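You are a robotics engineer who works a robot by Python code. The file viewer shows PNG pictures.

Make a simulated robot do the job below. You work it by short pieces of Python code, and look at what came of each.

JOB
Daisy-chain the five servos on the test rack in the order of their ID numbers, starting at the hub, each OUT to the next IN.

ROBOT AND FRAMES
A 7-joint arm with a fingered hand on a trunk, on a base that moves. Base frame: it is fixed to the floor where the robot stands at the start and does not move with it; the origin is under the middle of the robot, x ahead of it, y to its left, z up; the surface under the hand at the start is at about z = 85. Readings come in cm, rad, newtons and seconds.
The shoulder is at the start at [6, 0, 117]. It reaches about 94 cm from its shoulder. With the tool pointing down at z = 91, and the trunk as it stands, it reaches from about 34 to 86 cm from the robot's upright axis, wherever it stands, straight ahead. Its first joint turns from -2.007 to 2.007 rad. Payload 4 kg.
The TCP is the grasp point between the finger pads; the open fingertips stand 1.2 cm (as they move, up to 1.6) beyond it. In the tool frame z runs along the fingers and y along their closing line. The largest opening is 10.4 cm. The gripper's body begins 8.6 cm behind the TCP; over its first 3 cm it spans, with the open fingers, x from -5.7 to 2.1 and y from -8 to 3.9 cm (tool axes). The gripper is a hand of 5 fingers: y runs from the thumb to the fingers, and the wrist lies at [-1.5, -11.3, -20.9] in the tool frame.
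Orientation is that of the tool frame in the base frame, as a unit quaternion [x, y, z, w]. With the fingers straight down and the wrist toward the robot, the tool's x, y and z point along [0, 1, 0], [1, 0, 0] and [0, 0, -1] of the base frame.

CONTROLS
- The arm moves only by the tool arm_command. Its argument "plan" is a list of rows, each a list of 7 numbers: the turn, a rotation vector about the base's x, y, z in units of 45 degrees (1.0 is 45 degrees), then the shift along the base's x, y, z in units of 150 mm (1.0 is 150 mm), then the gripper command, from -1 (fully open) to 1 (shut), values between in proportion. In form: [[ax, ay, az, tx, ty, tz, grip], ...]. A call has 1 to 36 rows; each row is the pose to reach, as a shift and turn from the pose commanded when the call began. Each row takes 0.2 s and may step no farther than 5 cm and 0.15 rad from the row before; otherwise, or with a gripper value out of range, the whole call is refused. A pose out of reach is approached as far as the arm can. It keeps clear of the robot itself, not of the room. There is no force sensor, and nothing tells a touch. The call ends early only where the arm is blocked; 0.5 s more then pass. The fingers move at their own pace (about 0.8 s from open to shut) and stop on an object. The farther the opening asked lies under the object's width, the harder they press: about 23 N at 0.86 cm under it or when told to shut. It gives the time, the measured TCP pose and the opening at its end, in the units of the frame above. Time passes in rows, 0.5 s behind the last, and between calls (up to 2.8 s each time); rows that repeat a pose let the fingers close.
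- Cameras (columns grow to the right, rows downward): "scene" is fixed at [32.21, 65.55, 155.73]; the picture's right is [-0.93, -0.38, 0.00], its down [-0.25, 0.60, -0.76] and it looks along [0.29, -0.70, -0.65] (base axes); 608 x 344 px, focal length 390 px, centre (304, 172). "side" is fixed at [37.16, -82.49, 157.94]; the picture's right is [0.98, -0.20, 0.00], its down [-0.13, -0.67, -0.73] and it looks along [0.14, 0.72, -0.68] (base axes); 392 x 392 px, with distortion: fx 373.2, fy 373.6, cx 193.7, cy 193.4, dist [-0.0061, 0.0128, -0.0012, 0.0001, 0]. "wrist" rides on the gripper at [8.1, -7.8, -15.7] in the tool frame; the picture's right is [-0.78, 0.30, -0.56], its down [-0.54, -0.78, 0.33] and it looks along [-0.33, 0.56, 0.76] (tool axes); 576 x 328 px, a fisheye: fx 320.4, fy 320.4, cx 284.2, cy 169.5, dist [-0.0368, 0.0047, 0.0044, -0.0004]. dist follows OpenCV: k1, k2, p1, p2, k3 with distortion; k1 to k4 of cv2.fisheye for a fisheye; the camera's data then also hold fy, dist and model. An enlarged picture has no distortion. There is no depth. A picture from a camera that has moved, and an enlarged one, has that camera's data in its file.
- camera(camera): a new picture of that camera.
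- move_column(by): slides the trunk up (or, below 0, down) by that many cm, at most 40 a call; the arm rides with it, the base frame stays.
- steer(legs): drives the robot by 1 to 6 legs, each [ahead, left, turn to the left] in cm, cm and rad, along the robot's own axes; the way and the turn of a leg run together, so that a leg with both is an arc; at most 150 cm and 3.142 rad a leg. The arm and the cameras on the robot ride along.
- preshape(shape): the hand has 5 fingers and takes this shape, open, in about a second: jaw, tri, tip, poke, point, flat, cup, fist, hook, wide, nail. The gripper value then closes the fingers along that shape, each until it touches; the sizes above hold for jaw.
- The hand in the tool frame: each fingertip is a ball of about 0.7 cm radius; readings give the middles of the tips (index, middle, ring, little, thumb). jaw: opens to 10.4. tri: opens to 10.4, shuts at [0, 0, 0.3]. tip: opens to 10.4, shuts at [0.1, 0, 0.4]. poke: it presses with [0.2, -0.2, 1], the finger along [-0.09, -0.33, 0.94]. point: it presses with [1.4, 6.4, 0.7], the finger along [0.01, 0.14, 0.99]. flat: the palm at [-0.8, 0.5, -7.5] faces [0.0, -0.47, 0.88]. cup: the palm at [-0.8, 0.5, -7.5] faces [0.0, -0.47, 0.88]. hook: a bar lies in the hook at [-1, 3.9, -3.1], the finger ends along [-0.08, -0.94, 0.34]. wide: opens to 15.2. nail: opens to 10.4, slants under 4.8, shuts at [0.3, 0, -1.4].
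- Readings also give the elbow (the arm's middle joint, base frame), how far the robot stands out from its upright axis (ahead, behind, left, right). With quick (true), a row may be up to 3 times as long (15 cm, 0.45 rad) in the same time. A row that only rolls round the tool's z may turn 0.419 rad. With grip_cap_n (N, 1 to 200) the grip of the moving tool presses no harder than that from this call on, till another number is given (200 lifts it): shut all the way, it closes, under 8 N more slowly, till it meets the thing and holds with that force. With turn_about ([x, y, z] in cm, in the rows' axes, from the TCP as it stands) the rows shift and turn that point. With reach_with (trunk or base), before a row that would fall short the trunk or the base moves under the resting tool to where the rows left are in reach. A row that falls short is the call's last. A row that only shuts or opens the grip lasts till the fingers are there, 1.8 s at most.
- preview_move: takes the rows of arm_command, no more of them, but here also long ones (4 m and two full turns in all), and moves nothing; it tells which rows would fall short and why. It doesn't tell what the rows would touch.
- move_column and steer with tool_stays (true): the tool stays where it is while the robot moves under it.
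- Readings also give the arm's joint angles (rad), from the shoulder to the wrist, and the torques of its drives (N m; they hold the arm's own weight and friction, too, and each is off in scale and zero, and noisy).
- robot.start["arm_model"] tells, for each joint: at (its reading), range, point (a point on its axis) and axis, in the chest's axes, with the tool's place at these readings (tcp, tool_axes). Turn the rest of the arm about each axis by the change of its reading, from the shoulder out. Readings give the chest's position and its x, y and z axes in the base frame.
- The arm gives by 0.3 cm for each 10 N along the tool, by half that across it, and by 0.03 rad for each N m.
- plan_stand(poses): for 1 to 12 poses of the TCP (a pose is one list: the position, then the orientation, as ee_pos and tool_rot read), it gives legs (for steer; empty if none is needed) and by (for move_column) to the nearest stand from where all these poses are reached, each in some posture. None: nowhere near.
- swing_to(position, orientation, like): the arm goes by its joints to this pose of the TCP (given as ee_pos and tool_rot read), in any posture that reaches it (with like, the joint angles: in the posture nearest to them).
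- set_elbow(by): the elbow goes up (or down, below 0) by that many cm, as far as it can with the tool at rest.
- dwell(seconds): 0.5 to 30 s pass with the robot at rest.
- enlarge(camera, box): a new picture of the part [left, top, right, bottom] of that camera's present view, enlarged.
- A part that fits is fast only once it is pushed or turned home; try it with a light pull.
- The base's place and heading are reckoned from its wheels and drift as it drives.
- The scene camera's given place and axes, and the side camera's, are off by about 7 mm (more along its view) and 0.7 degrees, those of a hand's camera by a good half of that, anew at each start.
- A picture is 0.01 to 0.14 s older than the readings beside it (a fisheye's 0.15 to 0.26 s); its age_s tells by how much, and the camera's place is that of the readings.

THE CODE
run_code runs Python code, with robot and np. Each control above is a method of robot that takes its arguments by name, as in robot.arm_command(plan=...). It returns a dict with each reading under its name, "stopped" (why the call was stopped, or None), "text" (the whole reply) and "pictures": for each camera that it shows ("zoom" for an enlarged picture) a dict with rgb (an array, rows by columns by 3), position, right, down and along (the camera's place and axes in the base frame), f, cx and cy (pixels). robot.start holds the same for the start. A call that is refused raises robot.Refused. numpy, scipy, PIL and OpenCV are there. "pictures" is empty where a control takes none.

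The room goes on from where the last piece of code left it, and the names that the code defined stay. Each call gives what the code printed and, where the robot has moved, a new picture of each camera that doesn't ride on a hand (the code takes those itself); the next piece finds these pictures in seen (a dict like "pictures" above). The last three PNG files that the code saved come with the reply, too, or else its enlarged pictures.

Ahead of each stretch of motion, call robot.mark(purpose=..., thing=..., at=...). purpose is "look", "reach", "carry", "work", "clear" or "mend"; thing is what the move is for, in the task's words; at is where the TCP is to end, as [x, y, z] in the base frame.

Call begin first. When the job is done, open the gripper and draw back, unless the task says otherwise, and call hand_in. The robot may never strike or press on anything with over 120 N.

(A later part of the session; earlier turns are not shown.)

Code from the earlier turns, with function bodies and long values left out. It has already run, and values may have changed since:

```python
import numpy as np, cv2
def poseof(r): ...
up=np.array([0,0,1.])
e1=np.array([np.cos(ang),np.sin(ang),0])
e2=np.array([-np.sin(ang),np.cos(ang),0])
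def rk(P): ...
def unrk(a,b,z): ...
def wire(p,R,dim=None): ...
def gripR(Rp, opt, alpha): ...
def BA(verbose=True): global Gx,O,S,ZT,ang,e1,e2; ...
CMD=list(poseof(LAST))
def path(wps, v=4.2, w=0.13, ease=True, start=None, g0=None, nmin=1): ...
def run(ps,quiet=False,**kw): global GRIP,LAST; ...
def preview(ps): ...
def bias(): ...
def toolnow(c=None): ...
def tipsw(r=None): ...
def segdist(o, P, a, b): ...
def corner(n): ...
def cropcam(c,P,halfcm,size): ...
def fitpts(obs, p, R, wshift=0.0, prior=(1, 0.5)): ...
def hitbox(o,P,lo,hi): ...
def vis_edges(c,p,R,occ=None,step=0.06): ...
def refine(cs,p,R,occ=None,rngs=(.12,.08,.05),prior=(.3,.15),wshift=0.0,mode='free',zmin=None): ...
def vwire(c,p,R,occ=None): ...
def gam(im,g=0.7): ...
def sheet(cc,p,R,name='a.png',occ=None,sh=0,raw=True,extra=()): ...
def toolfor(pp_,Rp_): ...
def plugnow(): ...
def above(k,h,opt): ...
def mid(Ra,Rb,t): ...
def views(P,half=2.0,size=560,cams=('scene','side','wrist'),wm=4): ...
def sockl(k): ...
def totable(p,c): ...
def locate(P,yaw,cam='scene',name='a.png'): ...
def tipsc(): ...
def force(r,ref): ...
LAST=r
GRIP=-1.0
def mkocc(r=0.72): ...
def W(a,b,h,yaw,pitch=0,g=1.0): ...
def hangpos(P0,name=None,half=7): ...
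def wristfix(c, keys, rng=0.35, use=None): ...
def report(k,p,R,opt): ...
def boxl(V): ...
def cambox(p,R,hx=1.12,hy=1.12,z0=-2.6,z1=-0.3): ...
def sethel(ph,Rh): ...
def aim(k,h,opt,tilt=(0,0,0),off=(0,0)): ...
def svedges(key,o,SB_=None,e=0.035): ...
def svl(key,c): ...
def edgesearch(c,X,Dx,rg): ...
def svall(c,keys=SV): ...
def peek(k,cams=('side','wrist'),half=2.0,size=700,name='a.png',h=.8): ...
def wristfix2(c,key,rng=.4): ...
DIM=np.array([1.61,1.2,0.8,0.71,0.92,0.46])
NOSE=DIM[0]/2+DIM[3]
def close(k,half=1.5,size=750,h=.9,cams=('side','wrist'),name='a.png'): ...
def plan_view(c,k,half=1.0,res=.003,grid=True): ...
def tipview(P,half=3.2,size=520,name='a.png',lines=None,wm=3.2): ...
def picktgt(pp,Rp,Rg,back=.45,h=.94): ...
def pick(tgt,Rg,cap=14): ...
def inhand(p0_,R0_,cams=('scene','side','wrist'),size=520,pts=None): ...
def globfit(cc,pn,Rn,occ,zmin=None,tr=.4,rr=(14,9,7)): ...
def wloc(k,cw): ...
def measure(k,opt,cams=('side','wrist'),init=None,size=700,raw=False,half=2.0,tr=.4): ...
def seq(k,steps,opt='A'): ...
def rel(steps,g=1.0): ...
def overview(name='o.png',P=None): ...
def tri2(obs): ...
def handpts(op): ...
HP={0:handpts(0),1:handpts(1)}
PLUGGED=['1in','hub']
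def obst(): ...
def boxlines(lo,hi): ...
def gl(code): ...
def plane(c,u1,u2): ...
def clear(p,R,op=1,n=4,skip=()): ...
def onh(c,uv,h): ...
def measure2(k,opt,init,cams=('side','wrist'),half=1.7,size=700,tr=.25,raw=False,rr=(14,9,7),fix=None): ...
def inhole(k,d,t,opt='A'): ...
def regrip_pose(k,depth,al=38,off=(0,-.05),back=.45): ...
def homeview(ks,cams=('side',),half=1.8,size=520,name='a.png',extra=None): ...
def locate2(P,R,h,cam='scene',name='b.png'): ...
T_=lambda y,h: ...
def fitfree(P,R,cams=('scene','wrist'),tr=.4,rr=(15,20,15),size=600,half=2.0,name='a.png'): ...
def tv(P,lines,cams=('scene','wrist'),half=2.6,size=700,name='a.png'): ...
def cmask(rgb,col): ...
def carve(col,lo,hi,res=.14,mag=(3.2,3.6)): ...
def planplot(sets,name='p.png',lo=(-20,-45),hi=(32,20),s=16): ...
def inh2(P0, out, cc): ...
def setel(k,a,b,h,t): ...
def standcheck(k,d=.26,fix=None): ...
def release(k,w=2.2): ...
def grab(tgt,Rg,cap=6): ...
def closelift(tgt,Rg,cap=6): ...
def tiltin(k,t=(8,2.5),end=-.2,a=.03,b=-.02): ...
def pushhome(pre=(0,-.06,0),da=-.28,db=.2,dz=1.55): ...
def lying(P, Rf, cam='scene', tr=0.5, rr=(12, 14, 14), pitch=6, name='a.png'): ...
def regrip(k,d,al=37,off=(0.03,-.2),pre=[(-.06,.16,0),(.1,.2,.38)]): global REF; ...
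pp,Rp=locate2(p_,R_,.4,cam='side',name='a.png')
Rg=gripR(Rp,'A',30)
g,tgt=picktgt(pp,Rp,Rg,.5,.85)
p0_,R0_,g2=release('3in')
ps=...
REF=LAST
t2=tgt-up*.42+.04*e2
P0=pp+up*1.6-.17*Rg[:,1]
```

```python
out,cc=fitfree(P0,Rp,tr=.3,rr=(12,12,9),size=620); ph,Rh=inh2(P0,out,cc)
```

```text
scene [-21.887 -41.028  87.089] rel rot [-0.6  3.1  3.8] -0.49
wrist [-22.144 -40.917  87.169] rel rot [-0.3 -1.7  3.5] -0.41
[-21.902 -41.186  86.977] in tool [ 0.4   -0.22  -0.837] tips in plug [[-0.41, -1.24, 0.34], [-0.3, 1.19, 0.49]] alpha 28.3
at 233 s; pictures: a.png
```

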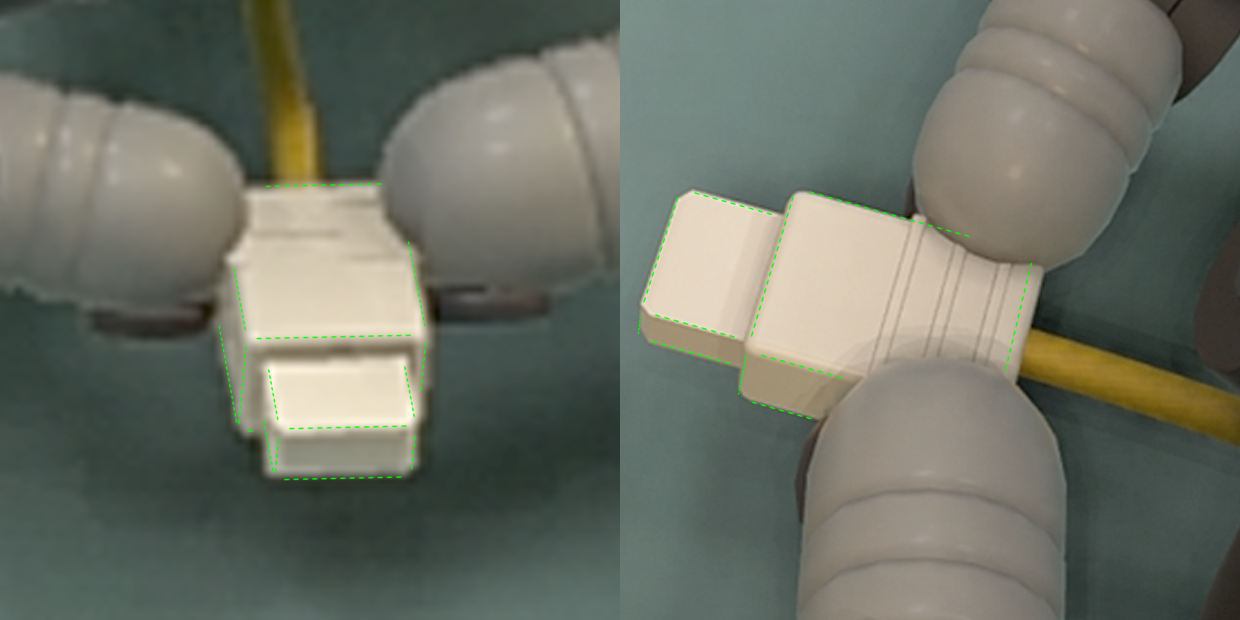

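```python
sethel(ph,Rh)
pA,RA=aim('3out',.75,'A',tilt=(6,3,0),off=(.05,-.15))
ps=path([W(-21.7,-34,7,92,5),W(-20,-19,12.5,86,18),W(-12,-22,13.5,86,42),W(-5,-28,11,88,68),(pA+up*1.5-1.5*e2-1.4*e1,RA,1.0),(pA,RA,1.0)],v=3.2,w=.11)
print(len(ps),min(clear(p_,R_,0)[0] for p_,R_,_ in ps),np.degrees(np.arccos(-RA[2,2]))); preview(ps)
robot.mark(purpose='carry',thing='yellow cable plug to ID3 OUT',at=[float(x) for x in pA])
run(ps)
```

```text
21 (1.54, 'p3in', 'thumb') 55.74716697383118
every row is in reach
fingertips at the last pose, as now bent (base frame): [[74.5, -3.5, 91.3], [72.3, -1.3, 94.6], [72.1, -1.8, 96.4], [72.1, -2.0, 97.6], [72.3, -4.1, 91.4]]
t 238.6 tcp [  0.352 -24.871  90.76 ] err [ 0.008 -0.044  0.   ] rot [0.02 0.04 0.08] w 0.79 tips [0.39, 1.04, -1.48] [0.35, -1.23, -1.46] 
 q [0.297, 0.955, 0.264, 1.976, 0.819, -1.089, -1.524] tau [0.26, -21.87, 1.14, -1.94, -0.63, -0.62, 0.06] elbow [-20. -14. 137.]
["joints allow a turn about the tool's z of: [5.236, -0.698]"]
at 239 s; pictures: scene, side
```

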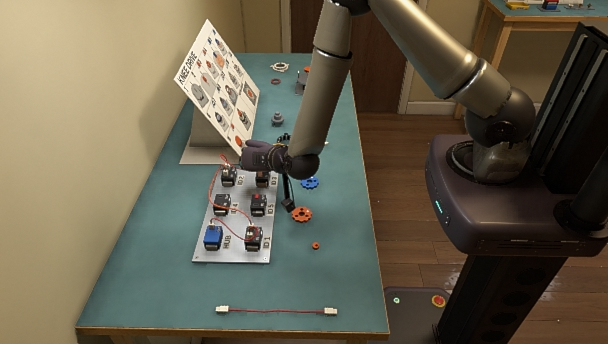

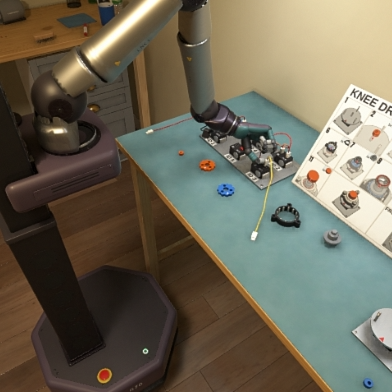

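```python
overview(P=unrk(-3,-25,ZT+3))
if LAST['gripper_width']>.15: ph,Rh,cc=measure('3out','A',raw=True)
```

```text
wrist shift [-0.169 -0.053 -0.116] far [ 0.04  0.06 -0.04] score 0.77
wrist shift [0.011 0.007 0.013] score 0.27
nose tip a,b,h [0.179 0.099 0.557] rot about a,b,z [ 7.7  0.6 -0.6]
{'n': [131, 103], 'med': 0.005, 'shift': array([0., 0., 0.])} -0.805
nose tip a,b,h [0.187 0.128 0.563] rot about a,b,z [ 8.5  0.5 -0.6]
at 239 s; pictures: o.png, a.png
```

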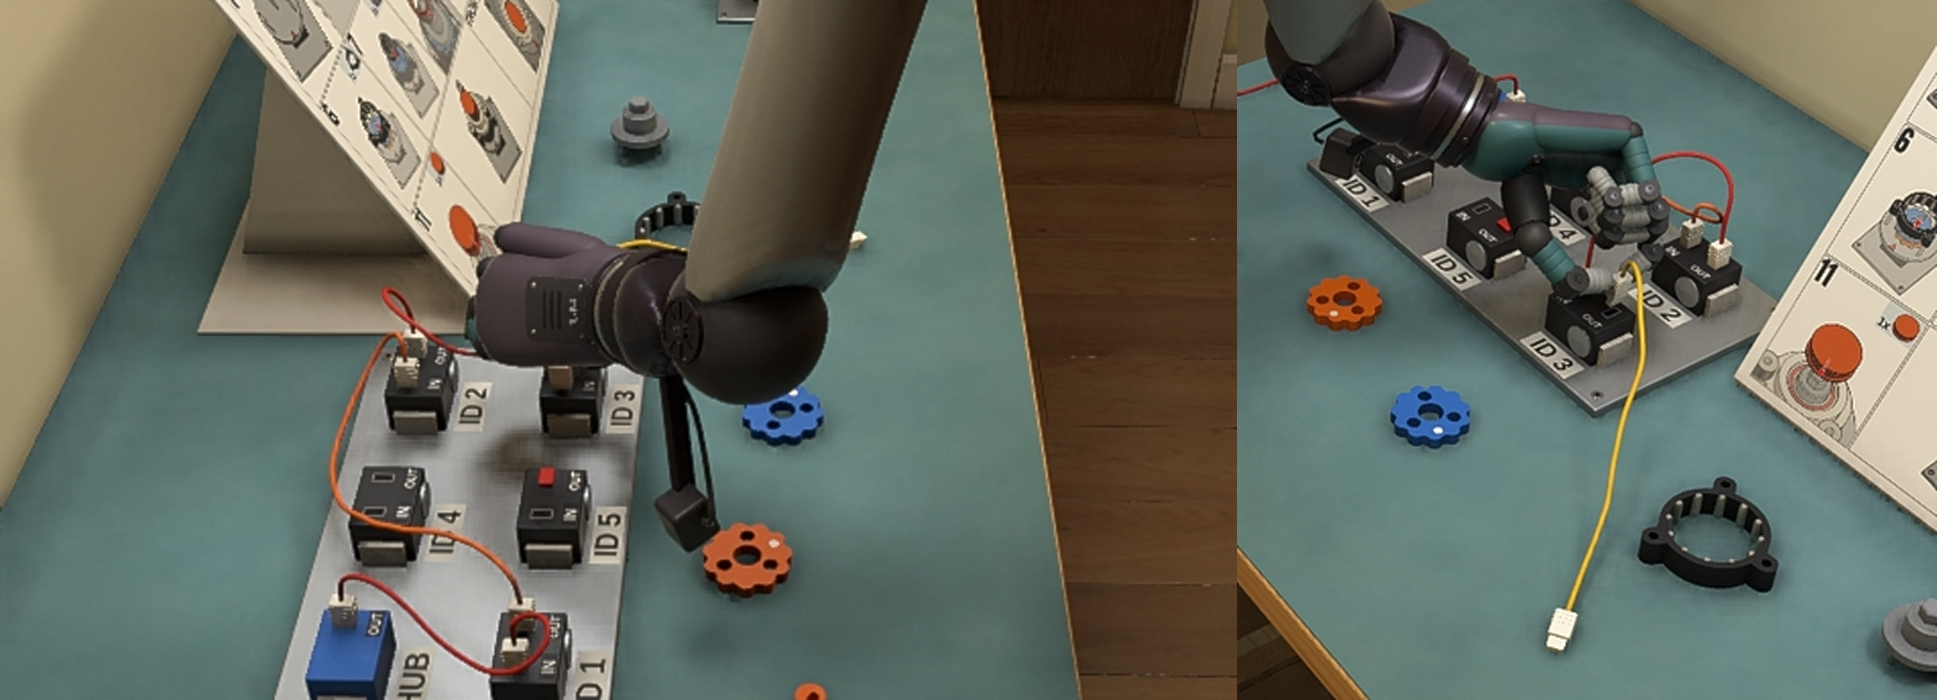

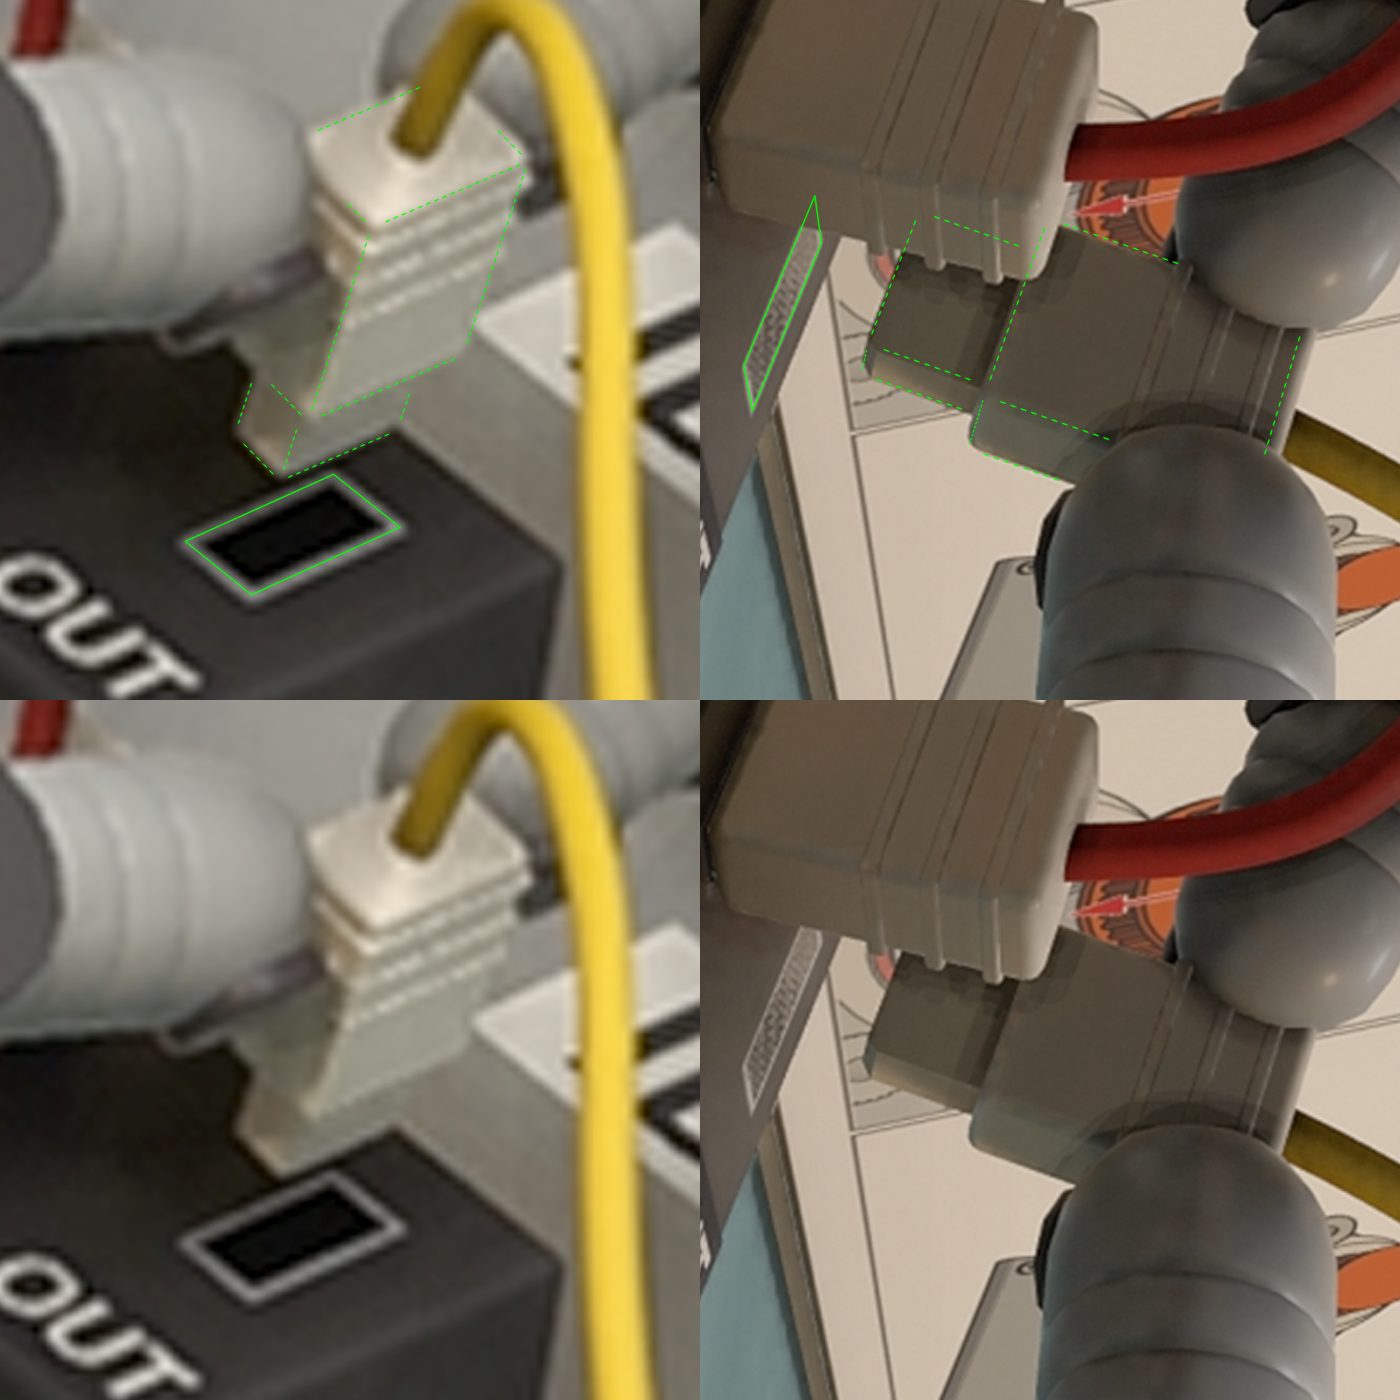

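```python
sethel(ph,Rh); REF=LAST
robot.mark(purpose='work',thing='plug the yellow cable into ID3 OUT',at=[float(x) for x in aim('3out',-.2,'A')[0]])
t=(8,1,0); run(seq('3out',[(0,-.02,.36,t),(-.04,-.04,.14,t),(-.04,-.04,-.06,t),(-.04,-.03,-.24,t)])); print(force(LAST,REF))
```

```text
t 240.0 tcp [  0.109 -24.916  90.09 ] err [-0.035  0.054  0.123] rot [-0.13  0.1   0.03] w 0.77 tips [0.35, 0.95, -1.37] [0.28, -1.25, -1.59] 
 q [0.295, 0.976, 0.253, 1.974, 0.801, -1.096, -1.517] tau [-0.17, -19.91, 1.28, -1.67, -0.32, -0.47, 0.09] elbow [-20. -14. 137.]
["joints allow a turn about the tool's z of: [5.236, -0.698]"]
[-0.9  0.1  3.8]
at 240 s; pictures: scene, side
```

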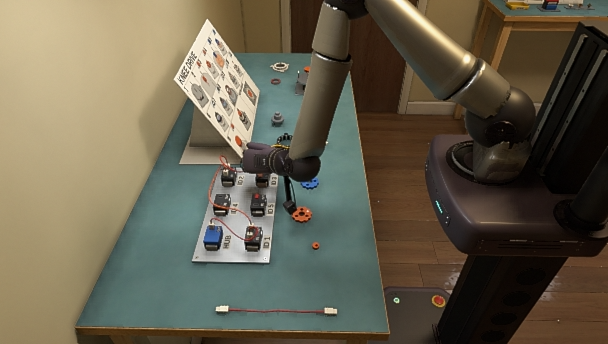

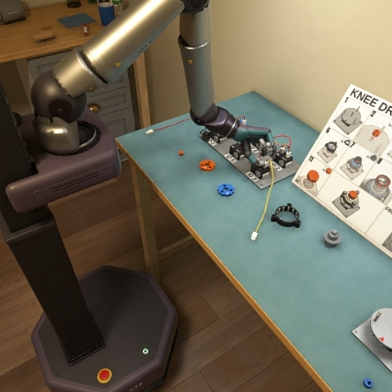

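```python
ph,Rh,cc=measure2('3out','A',inhole('3out',.08,(8,1)),raw=True,fix=['3out'])
```

```text
wrist shift [-0.166 -0.075 -0.058] far [-0.07 -0.04 -0.16] score 0.79
wrist shift [0.029 0.024 0.026] score 0.01
nose tip a,b,h [-0.086 -0.024 -0.092] rot about a,b,z [8.5 0.5 0.2]
nose tip a,b,h [-0.082 -0.014 -0.089] rot about a,b,z [ 8.8  1.2 -0.8]
at 240 s; pictures: a.png
```

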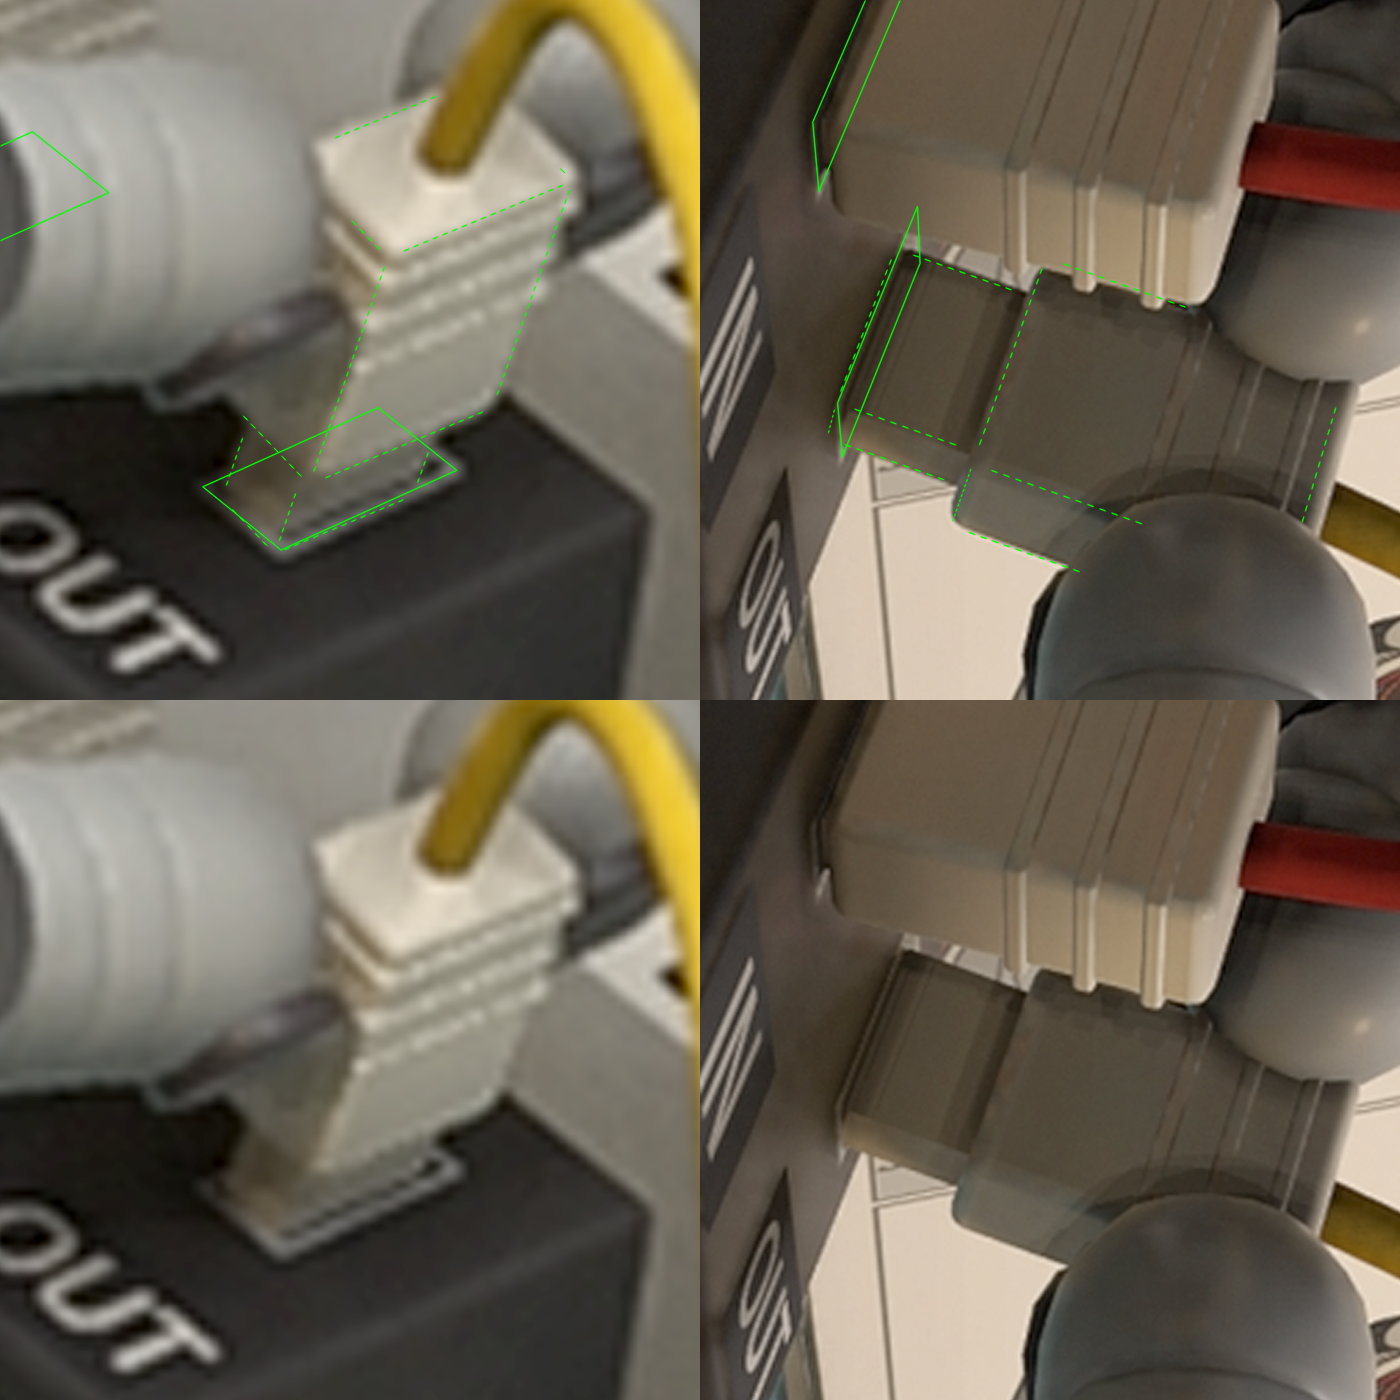

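```python
import inspect
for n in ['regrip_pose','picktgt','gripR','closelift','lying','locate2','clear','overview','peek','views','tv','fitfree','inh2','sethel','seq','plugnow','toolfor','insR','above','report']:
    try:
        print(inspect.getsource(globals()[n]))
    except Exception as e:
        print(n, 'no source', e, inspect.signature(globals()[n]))
print(DIM,NOSE,HP)
ph,Rh,cc=measure2('3out','A',inhole('3out',.08,(8,2)),raw=True,fix=['3out'])
print(force(LAST,REF))
```

```text
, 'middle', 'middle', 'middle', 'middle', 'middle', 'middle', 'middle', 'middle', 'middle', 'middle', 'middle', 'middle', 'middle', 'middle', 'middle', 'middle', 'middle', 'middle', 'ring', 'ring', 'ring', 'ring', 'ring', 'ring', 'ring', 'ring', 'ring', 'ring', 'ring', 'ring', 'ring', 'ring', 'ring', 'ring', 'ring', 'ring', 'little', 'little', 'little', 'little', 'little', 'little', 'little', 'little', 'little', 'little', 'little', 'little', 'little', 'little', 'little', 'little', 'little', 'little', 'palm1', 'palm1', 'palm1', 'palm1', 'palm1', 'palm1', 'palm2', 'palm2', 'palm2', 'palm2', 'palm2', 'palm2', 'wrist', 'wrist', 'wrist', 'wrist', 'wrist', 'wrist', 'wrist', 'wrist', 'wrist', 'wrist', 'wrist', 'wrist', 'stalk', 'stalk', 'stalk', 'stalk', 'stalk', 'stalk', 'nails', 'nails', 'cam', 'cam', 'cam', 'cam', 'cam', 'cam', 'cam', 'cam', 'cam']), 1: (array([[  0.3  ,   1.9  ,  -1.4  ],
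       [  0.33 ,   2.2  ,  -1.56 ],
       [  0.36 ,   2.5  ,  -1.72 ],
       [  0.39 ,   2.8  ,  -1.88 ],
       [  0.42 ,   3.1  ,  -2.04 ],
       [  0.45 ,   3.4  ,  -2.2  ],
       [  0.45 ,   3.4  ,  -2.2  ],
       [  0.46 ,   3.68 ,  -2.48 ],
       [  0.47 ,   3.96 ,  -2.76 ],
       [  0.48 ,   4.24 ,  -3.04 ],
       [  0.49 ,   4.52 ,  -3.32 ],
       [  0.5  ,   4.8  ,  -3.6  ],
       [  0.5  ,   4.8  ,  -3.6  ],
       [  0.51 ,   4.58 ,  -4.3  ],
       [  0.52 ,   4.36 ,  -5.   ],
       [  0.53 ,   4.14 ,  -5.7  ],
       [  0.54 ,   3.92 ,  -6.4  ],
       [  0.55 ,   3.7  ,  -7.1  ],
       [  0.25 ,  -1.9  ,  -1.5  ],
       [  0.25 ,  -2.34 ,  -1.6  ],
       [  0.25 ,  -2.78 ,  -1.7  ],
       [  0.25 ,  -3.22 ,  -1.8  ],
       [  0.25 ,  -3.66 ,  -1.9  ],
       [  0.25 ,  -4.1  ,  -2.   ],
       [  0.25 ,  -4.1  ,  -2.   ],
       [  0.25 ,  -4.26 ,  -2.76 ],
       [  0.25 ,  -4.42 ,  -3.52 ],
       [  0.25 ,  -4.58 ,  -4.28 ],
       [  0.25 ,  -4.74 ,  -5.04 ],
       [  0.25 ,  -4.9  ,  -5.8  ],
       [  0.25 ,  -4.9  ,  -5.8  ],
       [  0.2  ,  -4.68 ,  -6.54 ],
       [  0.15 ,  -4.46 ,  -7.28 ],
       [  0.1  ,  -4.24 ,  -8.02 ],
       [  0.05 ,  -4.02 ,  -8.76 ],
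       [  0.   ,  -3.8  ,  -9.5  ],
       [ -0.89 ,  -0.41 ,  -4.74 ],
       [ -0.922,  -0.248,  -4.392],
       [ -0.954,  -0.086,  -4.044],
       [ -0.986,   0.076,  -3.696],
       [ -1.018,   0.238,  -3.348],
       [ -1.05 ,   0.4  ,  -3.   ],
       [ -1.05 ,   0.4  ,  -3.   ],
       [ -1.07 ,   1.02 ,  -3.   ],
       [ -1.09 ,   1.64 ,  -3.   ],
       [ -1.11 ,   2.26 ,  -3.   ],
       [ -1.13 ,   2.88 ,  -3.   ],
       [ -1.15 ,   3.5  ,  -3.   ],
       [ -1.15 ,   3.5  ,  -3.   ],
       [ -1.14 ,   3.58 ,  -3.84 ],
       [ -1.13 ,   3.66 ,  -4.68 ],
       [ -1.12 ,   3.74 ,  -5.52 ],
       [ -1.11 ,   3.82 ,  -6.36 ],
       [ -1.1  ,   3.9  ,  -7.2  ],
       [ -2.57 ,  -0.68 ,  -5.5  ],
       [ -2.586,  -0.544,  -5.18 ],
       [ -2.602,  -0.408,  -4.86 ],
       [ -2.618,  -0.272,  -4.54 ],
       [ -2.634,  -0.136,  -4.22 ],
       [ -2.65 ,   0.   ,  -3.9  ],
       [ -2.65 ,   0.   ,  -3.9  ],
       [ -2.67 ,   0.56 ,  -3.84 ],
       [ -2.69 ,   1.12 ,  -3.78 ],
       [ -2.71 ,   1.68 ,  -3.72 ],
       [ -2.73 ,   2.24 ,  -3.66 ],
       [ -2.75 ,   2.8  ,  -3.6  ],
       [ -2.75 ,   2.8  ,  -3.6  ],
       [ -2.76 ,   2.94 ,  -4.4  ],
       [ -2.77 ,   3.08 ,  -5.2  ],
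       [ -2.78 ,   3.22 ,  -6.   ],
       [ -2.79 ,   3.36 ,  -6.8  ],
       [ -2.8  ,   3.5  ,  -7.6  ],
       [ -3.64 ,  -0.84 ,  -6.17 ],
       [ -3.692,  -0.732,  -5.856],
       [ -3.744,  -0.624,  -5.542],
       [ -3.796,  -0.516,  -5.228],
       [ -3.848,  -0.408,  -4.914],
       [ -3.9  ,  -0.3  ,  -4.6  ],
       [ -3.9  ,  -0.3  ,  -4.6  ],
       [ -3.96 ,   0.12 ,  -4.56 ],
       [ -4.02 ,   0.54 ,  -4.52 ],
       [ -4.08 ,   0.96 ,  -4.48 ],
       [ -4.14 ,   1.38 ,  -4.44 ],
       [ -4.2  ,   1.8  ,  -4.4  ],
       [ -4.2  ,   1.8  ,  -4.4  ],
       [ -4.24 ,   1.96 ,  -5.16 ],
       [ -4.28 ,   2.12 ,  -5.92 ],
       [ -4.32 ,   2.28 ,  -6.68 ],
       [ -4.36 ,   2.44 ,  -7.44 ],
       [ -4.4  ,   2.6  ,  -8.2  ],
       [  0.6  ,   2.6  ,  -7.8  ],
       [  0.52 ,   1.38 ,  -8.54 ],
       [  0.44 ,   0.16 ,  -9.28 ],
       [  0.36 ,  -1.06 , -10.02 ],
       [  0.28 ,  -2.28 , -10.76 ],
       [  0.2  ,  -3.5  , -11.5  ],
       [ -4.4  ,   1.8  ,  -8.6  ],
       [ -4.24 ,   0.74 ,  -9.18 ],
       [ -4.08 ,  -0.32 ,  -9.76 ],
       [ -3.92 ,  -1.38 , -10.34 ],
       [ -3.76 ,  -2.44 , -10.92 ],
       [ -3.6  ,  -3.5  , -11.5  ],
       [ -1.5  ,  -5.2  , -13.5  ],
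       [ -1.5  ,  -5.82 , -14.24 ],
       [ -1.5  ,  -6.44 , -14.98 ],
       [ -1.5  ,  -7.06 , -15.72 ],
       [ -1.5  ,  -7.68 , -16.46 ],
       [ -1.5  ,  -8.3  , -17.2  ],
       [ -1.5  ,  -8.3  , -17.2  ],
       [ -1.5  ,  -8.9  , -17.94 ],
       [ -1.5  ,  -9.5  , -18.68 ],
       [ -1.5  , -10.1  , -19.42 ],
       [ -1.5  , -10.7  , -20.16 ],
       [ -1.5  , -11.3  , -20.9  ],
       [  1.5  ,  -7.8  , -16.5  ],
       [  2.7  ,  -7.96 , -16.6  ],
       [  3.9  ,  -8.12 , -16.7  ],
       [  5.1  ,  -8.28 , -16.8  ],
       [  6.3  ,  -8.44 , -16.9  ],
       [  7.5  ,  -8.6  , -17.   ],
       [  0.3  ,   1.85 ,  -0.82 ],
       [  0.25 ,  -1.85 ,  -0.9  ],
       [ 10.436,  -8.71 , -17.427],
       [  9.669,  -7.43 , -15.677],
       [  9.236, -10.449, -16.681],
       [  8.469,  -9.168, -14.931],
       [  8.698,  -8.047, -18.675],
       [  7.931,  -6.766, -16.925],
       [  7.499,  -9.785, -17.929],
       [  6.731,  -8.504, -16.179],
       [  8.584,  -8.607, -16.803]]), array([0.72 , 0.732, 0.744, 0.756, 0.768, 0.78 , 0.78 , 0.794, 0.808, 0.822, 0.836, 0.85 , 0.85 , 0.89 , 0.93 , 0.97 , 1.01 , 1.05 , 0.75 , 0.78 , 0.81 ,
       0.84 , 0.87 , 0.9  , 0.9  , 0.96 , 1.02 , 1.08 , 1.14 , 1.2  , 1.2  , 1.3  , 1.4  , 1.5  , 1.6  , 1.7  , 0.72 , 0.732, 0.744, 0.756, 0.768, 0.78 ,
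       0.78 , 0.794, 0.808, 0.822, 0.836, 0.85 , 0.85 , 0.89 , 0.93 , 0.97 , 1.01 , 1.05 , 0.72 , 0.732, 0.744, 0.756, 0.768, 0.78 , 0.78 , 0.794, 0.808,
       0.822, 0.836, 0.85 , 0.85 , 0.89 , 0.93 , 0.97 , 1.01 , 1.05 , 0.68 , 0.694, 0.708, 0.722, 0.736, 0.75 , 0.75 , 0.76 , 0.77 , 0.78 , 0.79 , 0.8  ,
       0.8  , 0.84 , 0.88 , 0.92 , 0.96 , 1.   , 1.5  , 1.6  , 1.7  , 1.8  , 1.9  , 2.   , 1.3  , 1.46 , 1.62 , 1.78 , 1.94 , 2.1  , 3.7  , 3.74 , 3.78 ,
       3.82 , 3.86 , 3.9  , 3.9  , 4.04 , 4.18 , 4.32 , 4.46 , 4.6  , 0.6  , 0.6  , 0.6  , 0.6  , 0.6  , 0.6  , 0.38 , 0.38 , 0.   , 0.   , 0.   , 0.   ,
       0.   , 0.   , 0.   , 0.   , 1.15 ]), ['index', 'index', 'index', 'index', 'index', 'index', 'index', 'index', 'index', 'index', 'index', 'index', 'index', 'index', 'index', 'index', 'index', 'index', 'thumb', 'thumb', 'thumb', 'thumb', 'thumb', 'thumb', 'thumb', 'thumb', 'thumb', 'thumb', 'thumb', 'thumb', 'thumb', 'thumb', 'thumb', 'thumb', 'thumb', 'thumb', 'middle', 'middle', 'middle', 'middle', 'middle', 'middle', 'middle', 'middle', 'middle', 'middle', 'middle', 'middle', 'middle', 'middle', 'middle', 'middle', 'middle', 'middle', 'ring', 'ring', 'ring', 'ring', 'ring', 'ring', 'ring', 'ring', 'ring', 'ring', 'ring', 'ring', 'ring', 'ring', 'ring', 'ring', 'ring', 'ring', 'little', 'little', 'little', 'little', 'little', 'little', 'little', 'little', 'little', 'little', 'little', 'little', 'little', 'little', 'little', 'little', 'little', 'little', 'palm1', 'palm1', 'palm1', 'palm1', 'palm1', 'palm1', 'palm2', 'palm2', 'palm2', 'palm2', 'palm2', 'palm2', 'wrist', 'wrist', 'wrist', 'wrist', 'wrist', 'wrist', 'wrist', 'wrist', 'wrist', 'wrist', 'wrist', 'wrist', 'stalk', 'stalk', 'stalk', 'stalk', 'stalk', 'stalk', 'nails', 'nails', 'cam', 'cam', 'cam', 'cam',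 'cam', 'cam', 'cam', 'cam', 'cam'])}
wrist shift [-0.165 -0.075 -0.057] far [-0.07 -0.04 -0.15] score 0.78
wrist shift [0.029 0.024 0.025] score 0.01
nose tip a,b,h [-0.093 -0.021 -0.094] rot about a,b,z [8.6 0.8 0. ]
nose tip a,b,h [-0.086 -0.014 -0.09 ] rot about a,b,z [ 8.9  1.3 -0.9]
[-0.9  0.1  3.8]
at 240 s; pictures: a.png
```

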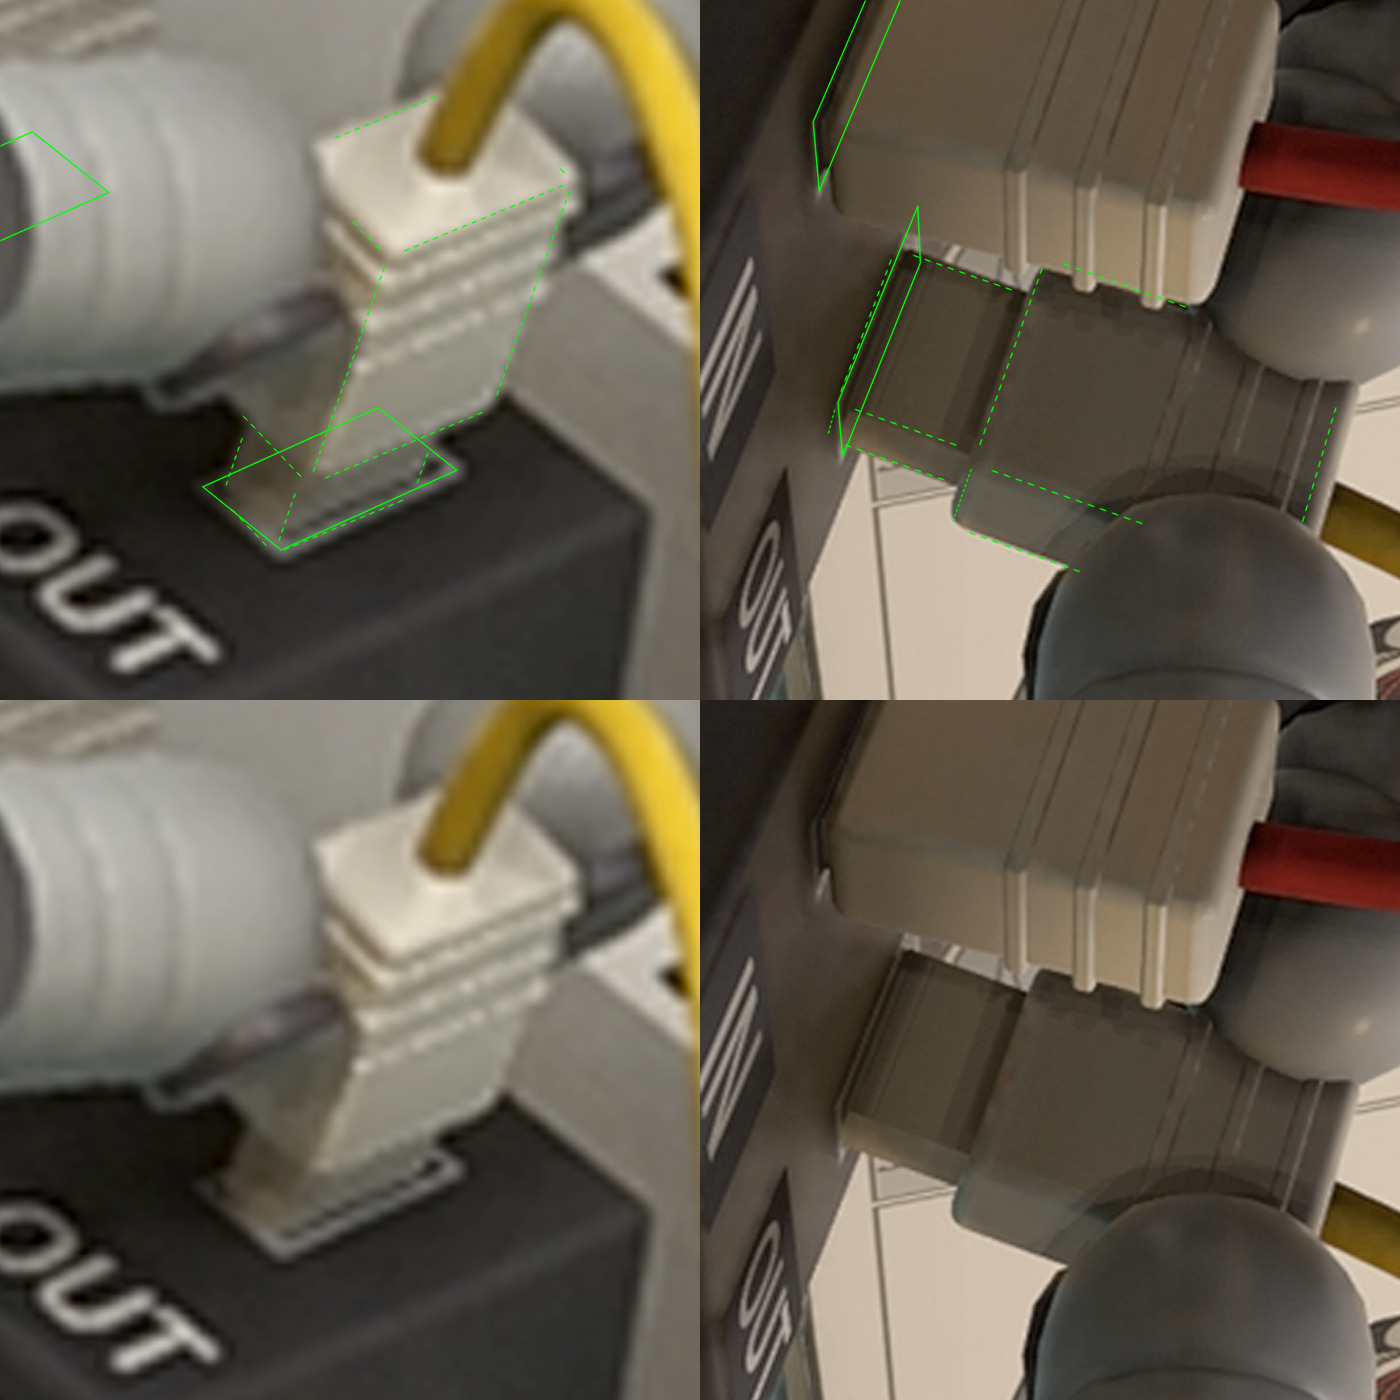

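```python
robot.mark(purpose='work',thing='yellow plug into ID3 OUT',at=[float(x) for x in CMD[0]-.33*up])
r=run(rel([(.04,.06,-.1),(.03,.12,-.23),(-.03,.15,-.33)]),grip_cap_n=9); print(force(LAST,REF))
```

```text
t 241.0 tcp [  0.206 -24.75   89.93 ] err [0.093 0.07  0.293] rot [ 0.01 -0.06 -0.15] w 0.6 tips [0.37, 1.01, -1.25] [0.23, -1.32, -1.63] 
 q [0.29, 0.984, 0.253, 1.969, 0.801, -1.101, -1.513] tau [0.11, -17.43, 0.95, -0.62, 0.14, -0.02, 0.16] elbow [-19. -14. 136.]
["joints allow a turn about the tool's z of: [5.236, -0.698]"]
[-0.2  0.7  8.2]
at 241 s; pictures: scene, side
```

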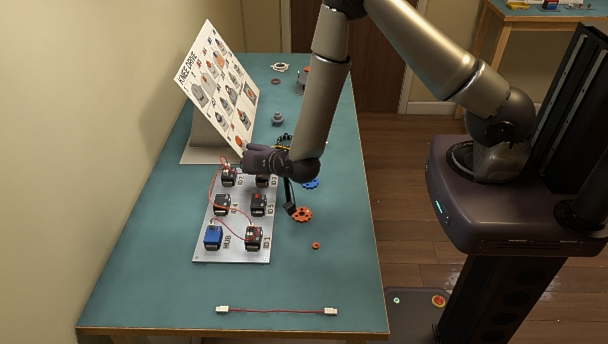

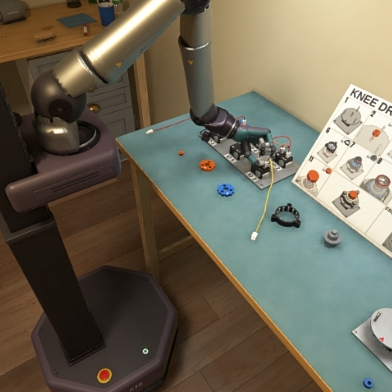

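```python
ph,Rh,cc=measure2('3out','A',inhole('3out',.15,(6,2)),raw=True,fix=['3out'])
print(force(LAST,REF))
```

```text
wrist shift [-0.125 -0.037 -0.139] far [-0.09 -0.03 -0.29] score 0.78
wrist shift [-0.06  -0.11   0.189] score 0.01
nose tip a,b,h [ 0.019  0.094 -0.302] rot about a,b,z [ 6.4  6.5 -1.5]
nose tip a,b,h [ 0.017  0.106 -0.279] rot about a,b,z [ 7.3  6.  -1.7]
[-0.2  0.7  8.2]
at 241 s; pictures: a.png
```

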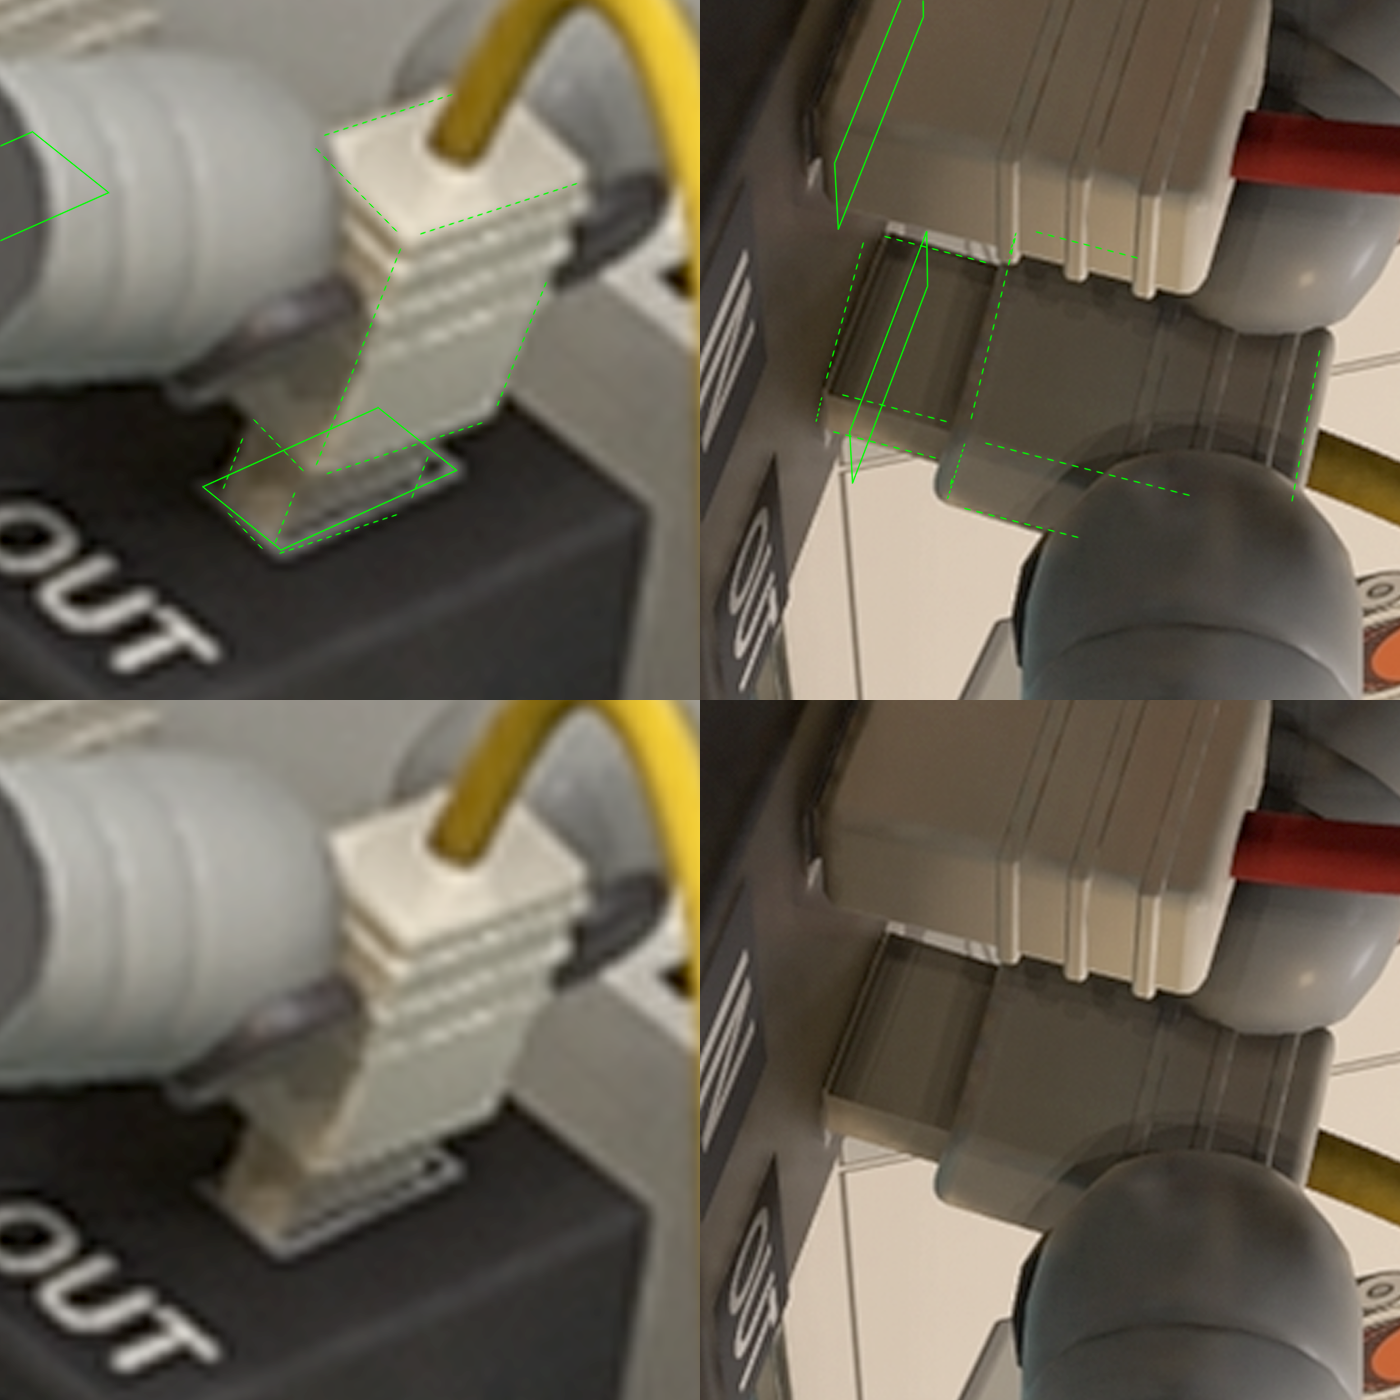

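```python
ph,Rh,cc=measure2('3out','A',inhole('3out',.08,(7,4)),raw=True,half=1.2)
print(DIM,NOSE)
print(rk(CMD[0]), rk(poseof(LAST)[0]))
```

```text
wrist shift [-0.125 -0.037 -0.14 ] far [-0.09 -0.03 -0.28] score 0.79
nose tip a,b,h [-0.083  0.019 -0.149] rot about a,b,z [ 8.2  5.4 -1.2]
nose tip a,b,h [-0.066  0.021 -0.147] rot about a,b,z [ 8.4  5.3 -1.9]
[1.61 1.2  0.8  0.71 0.92 0.46] 1.5150000000000001
[  0.114 -24.82   89.637] [  0.206 -24.75   89.93 ]
at 241 s; pictures: a.png
```

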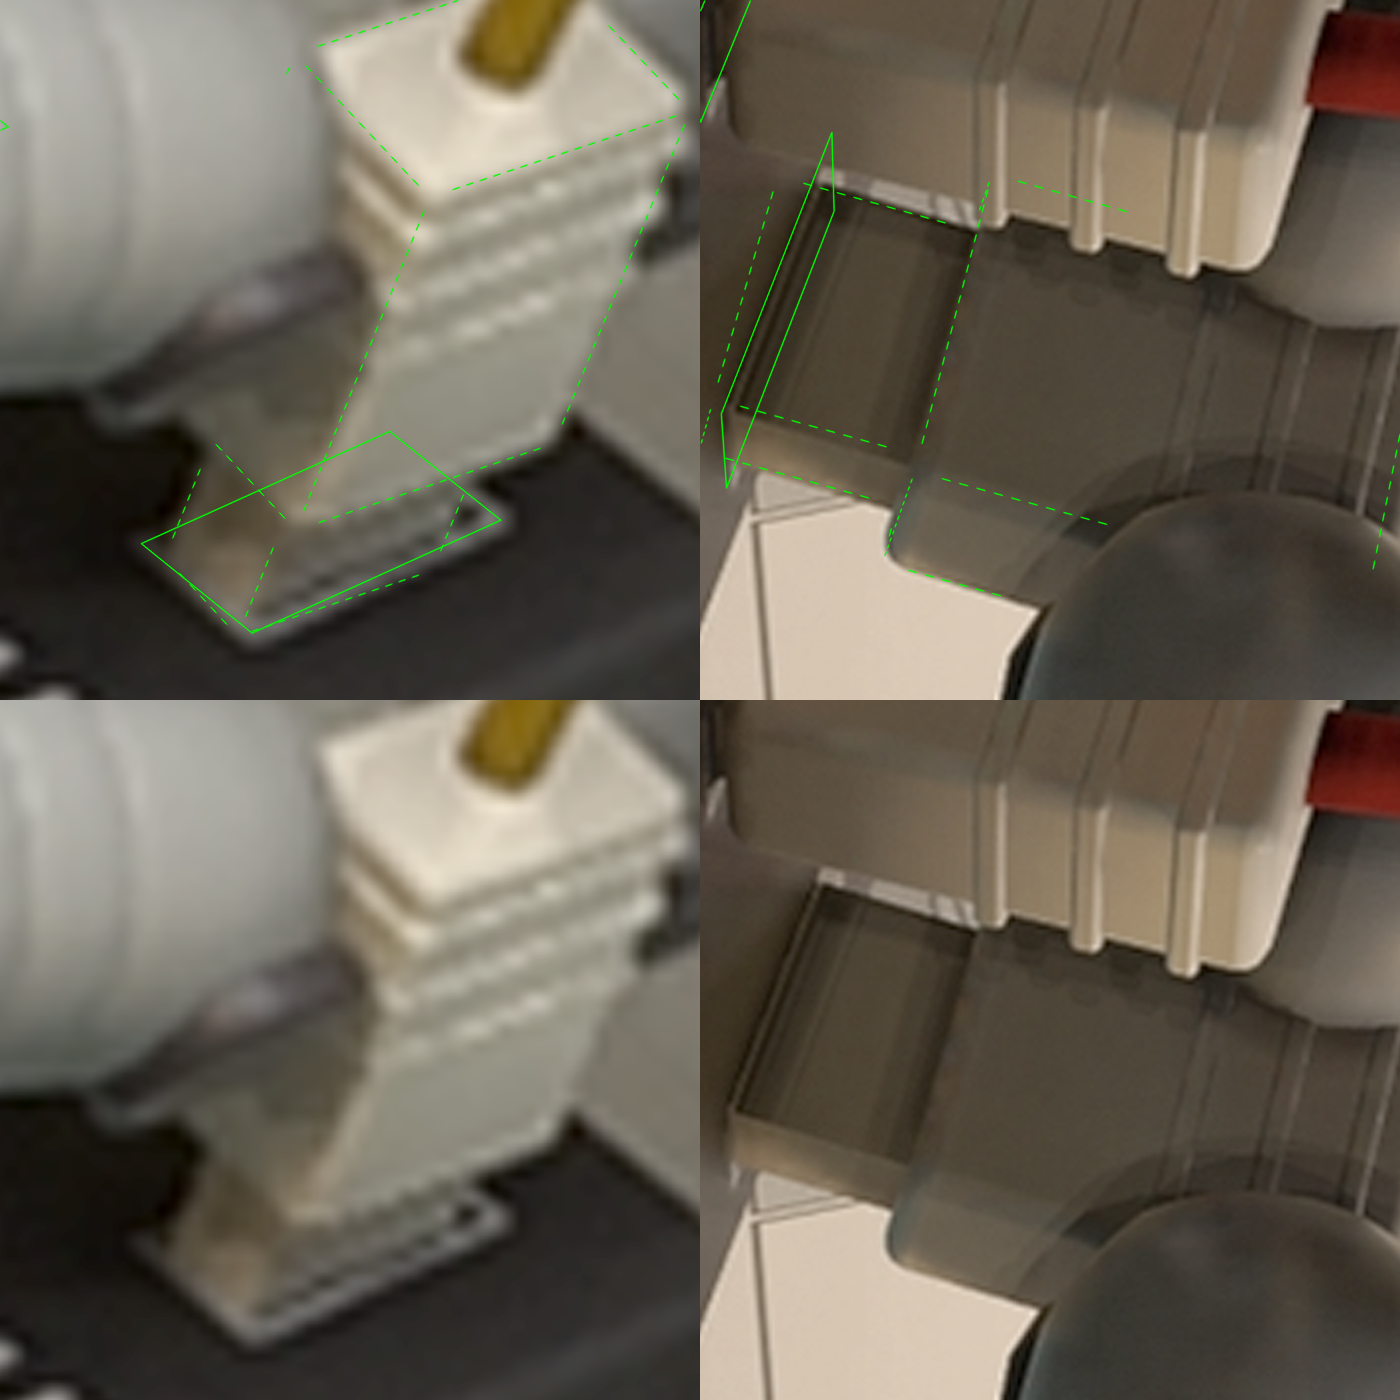

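```python
r=run(rel([(-.06,.04,-.07),(-.13,.08,-.19),(-.24,.1,-.3)]),grip_cap_n=13); print(force(LAST,REF))
```

```text
t 242.1 tcp [  0.005 -24.714  89.82 ] err [0.132 0.006 0.483] rot [ 0.04 -0.2  -0.08] w 0.54 tips [0.29, 1.0, -1.27] [0.04, -1.22, -1.59] 
 q [0.288, 0.986, 0.251, 1.972, 0.796, -1.108, -1.504] tau [0.25, -15.86, 0.76, 0.82, 0.87, 0.38, 0.18] elbow [-19. -14. 136.]
["joints allow a turn about the tool's z of: [5.236, -0.698]"]
[2.4 0.2 9.8]
at 242 s; pictures: scene, side
```

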